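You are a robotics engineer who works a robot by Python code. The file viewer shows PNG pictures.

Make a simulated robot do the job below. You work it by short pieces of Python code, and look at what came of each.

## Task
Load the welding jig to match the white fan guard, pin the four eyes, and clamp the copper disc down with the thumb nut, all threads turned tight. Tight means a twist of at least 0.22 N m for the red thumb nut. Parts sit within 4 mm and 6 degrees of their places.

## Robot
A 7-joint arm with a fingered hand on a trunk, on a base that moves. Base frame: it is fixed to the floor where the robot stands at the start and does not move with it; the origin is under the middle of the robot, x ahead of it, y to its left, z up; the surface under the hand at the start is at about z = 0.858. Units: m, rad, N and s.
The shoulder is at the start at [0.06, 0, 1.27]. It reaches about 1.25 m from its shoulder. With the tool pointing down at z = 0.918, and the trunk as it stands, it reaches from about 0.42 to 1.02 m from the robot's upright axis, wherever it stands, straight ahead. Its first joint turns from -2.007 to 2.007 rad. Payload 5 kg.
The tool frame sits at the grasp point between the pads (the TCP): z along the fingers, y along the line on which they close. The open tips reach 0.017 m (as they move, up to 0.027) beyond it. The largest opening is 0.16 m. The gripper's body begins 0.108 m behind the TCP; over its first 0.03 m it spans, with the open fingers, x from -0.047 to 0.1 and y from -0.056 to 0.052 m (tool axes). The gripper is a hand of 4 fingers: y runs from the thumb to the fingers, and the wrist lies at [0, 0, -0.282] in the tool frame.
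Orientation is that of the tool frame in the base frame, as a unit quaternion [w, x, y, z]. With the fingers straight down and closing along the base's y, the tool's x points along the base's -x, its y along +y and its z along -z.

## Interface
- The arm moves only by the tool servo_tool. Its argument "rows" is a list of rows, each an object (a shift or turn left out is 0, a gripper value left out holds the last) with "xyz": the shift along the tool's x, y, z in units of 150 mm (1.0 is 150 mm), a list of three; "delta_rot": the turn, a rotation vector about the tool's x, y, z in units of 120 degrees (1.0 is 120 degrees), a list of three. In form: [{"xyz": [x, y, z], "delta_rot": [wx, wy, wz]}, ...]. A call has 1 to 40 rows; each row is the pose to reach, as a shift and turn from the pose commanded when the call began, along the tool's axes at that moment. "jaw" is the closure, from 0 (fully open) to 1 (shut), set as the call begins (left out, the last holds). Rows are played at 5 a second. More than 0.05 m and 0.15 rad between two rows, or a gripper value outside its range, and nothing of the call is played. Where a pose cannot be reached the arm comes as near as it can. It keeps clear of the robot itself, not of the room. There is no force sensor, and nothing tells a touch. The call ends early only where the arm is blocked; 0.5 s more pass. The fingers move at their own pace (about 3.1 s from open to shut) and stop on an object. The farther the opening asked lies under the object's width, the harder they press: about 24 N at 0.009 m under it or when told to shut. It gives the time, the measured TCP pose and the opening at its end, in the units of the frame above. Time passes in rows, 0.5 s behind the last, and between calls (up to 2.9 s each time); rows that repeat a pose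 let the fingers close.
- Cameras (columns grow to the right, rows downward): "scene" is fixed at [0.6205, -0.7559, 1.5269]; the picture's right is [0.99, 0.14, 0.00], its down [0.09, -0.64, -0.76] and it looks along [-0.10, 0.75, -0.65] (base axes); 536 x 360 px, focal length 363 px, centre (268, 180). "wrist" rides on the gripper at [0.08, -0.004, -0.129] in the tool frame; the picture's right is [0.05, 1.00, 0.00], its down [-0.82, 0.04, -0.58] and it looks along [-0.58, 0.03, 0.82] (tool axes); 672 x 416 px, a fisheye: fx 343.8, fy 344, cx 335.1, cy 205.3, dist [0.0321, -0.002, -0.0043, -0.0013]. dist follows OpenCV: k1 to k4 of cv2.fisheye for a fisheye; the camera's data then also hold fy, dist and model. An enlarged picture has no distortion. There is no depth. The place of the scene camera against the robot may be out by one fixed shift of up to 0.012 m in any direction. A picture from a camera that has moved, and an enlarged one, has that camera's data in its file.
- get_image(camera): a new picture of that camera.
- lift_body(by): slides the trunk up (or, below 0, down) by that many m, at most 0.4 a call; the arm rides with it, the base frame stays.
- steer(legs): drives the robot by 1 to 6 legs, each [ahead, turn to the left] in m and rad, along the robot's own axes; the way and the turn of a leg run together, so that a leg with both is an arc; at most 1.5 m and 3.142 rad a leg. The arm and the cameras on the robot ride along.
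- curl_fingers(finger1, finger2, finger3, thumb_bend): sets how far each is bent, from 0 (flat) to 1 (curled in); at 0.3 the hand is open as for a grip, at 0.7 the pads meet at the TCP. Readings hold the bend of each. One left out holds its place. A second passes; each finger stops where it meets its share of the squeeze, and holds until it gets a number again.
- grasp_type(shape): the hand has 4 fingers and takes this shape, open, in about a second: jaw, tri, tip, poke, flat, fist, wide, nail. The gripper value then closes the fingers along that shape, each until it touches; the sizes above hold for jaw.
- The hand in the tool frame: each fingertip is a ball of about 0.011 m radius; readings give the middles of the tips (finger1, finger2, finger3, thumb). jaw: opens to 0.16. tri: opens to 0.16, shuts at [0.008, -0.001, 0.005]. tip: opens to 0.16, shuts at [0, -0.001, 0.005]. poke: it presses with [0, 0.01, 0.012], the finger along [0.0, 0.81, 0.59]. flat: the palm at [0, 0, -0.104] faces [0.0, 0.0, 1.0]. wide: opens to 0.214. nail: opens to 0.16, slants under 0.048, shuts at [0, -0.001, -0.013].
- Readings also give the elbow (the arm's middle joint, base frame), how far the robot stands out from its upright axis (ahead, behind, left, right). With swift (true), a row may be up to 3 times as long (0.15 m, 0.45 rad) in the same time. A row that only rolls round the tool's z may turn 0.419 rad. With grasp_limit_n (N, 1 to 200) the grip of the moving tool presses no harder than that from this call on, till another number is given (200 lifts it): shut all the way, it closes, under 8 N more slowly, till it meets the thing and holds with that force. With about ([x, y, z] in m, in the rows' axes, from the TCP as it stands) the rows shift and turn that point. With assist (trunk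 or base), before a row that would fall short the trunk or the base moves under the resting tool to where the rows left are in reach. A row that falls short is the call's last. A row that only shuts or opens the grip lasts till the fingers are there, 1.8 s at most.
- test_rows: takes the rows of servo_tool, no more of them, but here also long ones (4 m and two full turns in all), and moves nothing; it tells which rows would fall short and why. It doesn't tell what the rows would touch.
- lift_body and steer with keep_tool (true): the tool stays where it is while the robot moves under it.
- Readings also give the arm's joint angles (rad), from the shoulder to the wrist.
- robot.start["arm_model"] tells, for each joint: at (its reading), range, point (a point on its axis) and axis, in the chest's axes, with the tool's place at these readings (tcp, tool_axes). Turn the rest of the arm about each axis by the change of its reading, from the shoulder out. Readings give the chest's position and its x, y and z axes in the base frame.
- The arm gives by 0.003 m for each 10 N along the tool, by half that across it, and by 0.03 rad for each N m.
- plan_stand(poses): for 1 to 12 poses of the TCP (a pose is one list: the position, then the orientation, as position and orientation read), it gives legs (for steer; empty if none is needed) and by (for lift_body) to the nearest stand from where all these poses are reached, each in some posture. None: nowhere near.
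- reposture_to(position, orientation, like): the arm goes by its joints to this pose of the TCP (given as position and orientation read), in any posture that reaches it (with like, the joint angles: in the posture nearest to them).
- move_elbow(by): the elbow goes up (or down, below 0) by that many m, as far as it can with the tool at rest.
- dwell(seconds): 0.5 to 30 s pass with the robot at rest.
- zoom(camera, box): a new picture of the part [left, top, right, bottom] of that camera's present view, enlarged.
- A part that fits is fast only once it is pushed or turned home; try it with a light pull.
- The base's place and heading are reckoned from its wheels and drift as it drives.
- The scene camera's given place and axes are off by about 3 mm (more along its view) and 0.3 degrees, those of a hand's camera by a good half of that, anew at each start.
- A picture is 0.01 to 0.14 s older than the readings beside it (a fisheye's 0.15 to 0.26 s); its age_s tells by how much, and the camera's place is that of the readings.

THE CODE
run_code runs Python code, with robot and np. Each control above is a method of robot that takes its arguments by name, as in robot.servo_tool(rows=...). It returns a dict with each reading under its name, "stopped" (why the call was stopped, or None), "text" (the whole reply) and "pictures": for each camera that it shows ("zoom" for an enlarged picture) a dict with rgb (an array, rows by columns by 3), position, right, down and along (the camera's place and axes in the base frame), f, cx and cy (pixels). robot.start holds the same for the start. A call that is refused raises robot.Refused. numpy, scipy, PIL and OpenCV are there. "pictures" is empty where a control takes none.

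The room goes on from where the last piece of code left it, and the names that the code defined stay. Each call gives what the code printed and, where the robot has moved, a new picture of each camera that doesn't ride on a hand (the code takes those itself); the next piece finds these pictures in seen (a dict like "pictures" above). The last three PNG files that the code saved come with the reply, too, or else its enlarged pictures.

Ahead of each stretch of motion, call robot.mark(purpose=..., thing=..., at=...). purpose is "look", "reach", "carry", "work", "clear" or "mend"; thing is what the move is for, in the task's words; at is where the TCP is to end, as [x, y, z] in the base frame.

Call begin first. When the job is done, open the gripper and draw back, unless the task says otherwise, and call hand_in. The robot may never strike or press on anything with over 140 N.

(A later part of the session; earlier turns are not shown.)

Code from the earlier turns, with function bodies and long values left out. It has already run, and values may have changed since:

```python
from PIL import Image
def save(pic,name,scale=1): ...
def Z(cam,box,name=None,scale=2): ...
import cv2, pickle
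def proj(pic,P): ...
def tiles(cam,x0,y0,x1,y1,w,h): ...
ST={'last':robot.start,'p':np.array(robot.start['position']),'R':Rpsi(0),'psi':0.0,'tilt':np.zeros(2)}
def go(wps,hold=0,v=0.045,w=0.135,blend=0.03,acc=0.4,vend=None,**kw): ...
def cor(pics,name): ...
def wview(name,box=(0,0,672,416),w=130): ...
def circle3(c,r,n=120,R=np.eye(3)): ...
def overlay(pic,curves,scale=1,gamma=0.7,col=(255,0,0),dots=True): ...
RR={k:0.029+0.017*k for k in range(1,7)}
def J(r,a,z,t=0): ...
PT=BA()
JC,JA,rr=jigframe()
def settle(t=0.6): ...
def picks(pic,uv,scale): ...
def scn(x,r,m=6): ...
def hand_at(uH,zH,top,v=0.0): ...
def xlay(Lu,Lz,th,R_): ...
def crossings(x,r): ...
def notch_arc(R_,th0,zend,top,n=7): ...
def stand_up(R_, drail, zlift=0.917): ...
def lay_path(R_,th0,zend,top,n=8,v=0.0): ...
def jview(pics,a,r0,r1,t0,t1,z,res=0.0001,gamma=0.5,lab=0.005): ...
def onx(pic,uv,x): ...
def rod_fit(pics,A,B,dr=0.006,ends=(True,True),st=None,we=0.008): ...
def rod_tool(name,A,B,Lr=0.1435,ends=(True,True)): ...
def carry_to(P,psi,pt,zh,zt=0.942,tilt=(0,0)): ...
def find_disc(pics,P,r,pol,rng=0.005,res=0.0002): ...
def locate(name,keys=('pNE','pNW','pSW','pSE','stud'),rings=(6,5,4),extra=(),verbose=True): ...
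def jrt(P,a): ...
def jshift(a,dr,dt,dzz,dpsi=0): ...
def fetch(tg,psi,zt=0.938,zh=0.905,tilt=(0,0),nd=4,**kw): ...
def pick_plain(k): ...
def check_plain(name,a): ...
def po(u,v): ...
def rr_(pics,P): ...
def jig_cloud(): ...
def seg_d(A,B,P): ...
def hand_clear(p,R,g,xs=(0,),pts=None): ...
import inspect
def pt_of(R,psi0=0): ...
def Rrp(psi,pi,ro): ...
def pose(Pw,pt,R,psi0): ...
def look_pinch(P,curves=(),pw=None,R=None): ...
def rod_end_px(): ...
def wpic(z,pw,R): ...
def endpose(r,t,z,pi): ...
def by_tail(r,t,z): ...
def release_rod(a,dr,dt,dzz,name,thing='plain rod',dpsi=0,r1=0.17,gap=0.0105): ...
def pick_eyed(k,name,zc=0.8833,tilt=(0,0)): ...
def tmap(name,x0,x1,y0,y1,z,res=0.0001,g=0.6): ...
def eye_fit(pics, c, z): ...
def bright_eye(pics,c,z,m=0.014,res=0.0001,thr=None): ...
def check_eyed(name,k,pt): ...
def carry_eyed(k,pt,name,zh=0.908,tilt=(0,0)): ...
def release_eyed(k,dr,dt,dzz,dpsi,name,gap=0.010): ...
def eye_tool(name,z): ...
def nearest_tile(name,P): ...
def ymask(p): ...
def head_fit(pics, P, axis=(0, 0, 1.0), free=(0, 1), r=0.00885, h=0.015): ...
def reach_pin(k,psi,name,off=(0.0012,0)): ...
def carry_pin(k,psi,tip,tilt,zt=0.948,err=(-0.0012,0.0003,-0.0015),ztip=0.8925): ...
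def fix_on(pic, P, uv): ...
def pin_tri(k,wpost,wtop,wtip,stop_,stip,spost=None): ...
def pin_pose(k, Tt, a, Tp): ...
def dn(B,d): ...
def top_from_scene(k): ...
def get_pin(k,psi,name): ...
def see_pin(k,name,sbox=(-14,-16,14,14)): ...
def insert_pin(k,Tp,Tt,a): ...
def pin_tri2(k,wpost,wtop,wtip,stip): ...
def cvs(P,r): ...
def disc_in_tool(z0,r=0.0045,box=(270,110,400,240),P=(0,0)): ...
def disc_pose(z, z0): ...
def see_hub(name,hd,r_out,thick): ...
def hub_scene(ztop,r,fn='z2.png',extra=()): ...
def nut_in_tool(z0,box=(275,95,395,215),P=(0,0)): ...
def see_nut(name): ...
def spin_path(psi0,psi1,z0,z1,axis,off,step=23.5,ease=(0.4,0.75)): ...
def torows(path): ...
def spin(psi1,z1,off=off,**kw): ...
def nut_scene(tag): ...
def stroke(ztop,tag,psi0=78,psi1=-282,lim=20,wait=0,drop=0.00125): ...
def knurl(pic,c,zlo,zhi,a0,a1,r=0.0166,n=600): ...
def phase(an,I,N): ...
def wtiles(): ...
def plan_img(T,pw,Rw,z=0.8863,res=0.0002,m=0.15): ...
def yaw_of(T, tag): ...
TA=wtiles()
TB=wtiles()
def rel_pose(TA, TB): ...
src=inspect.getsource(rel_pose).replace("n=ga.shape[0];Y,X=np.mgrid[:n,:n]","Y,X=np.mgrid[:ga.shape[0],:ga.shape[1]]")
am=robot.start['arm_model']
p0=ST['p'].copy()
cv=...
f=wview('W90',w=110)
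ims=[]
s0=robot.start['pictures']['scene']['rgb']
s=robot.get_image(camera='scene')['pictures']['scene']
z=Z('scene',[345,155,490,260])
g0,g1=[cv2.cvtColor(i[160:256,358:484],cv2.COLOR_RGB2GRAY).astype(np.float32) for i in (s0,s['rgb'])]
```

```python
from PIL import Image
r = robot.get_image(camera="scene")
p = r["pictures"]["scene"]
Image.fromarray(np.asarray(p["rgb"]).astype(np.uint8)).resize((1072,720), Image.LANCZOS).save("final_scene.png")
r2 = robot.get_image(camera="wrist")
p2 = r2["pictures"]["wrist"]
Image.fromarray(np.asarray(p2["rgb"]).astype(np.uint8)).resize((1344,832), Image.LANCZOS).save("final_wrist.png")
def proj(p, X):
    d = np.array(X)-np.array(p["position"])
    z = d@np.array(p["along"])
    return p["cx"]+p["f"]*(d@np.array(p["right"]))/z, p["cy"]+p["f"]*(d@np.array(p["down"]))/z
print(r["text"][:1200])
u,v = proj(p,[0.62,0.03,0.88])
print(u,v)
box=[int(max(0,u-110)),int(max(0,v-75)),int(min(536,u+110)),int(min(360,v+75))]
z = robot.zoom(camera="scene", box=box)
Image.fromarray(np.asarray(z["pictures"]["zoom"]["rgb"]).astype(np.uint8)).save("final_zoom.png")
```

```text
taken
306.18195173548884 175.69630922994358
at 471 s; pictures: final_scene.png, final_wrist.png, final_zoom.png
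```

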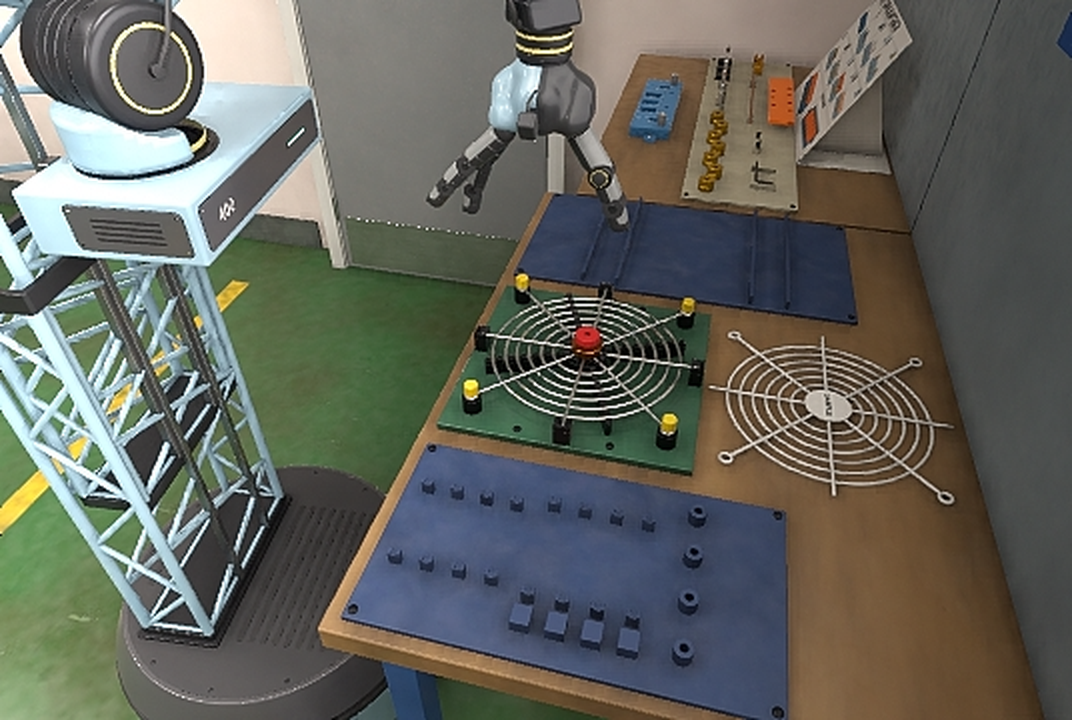

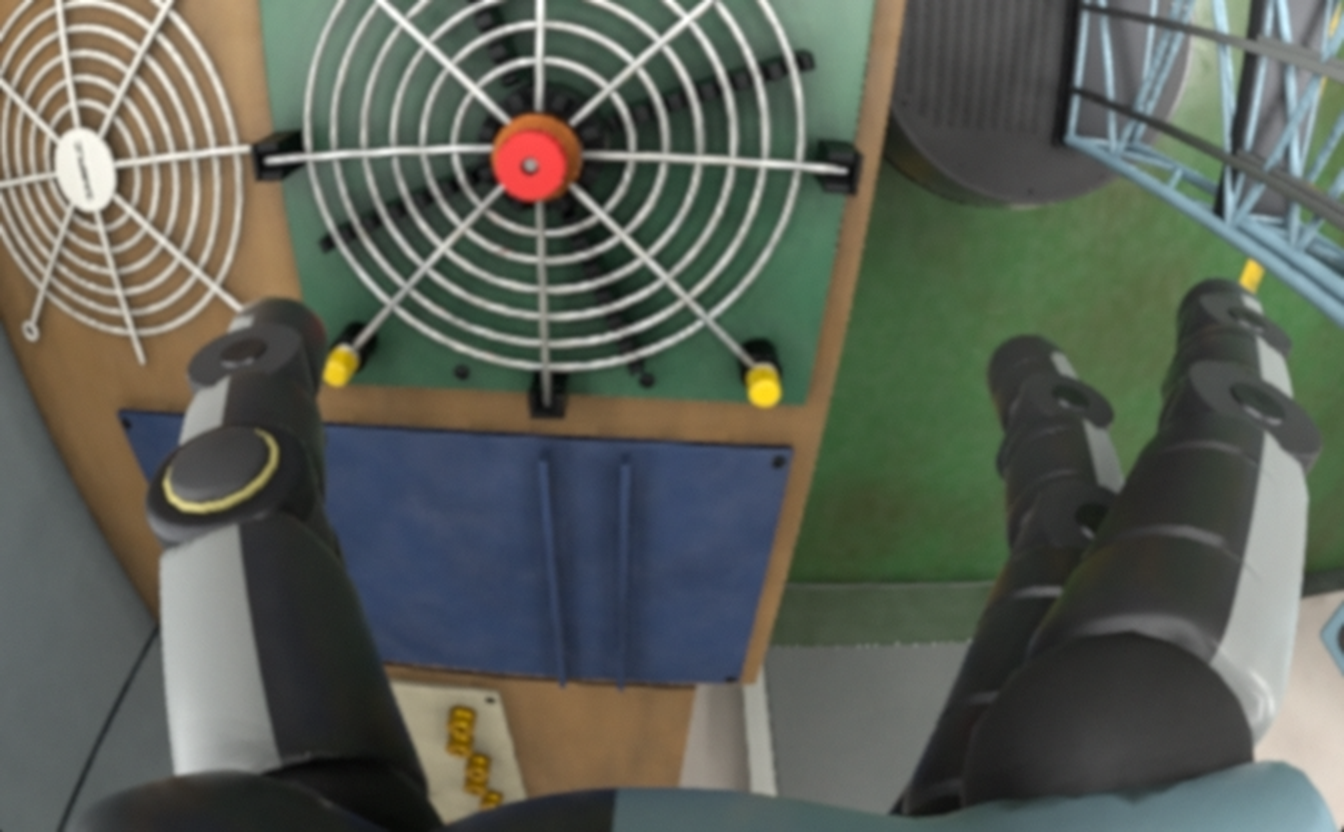

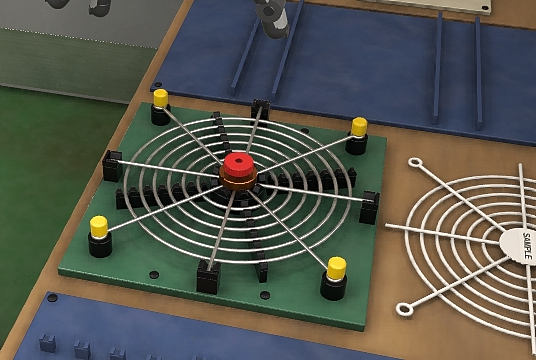

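Request:
hand_in()

```text
Handed in.
```

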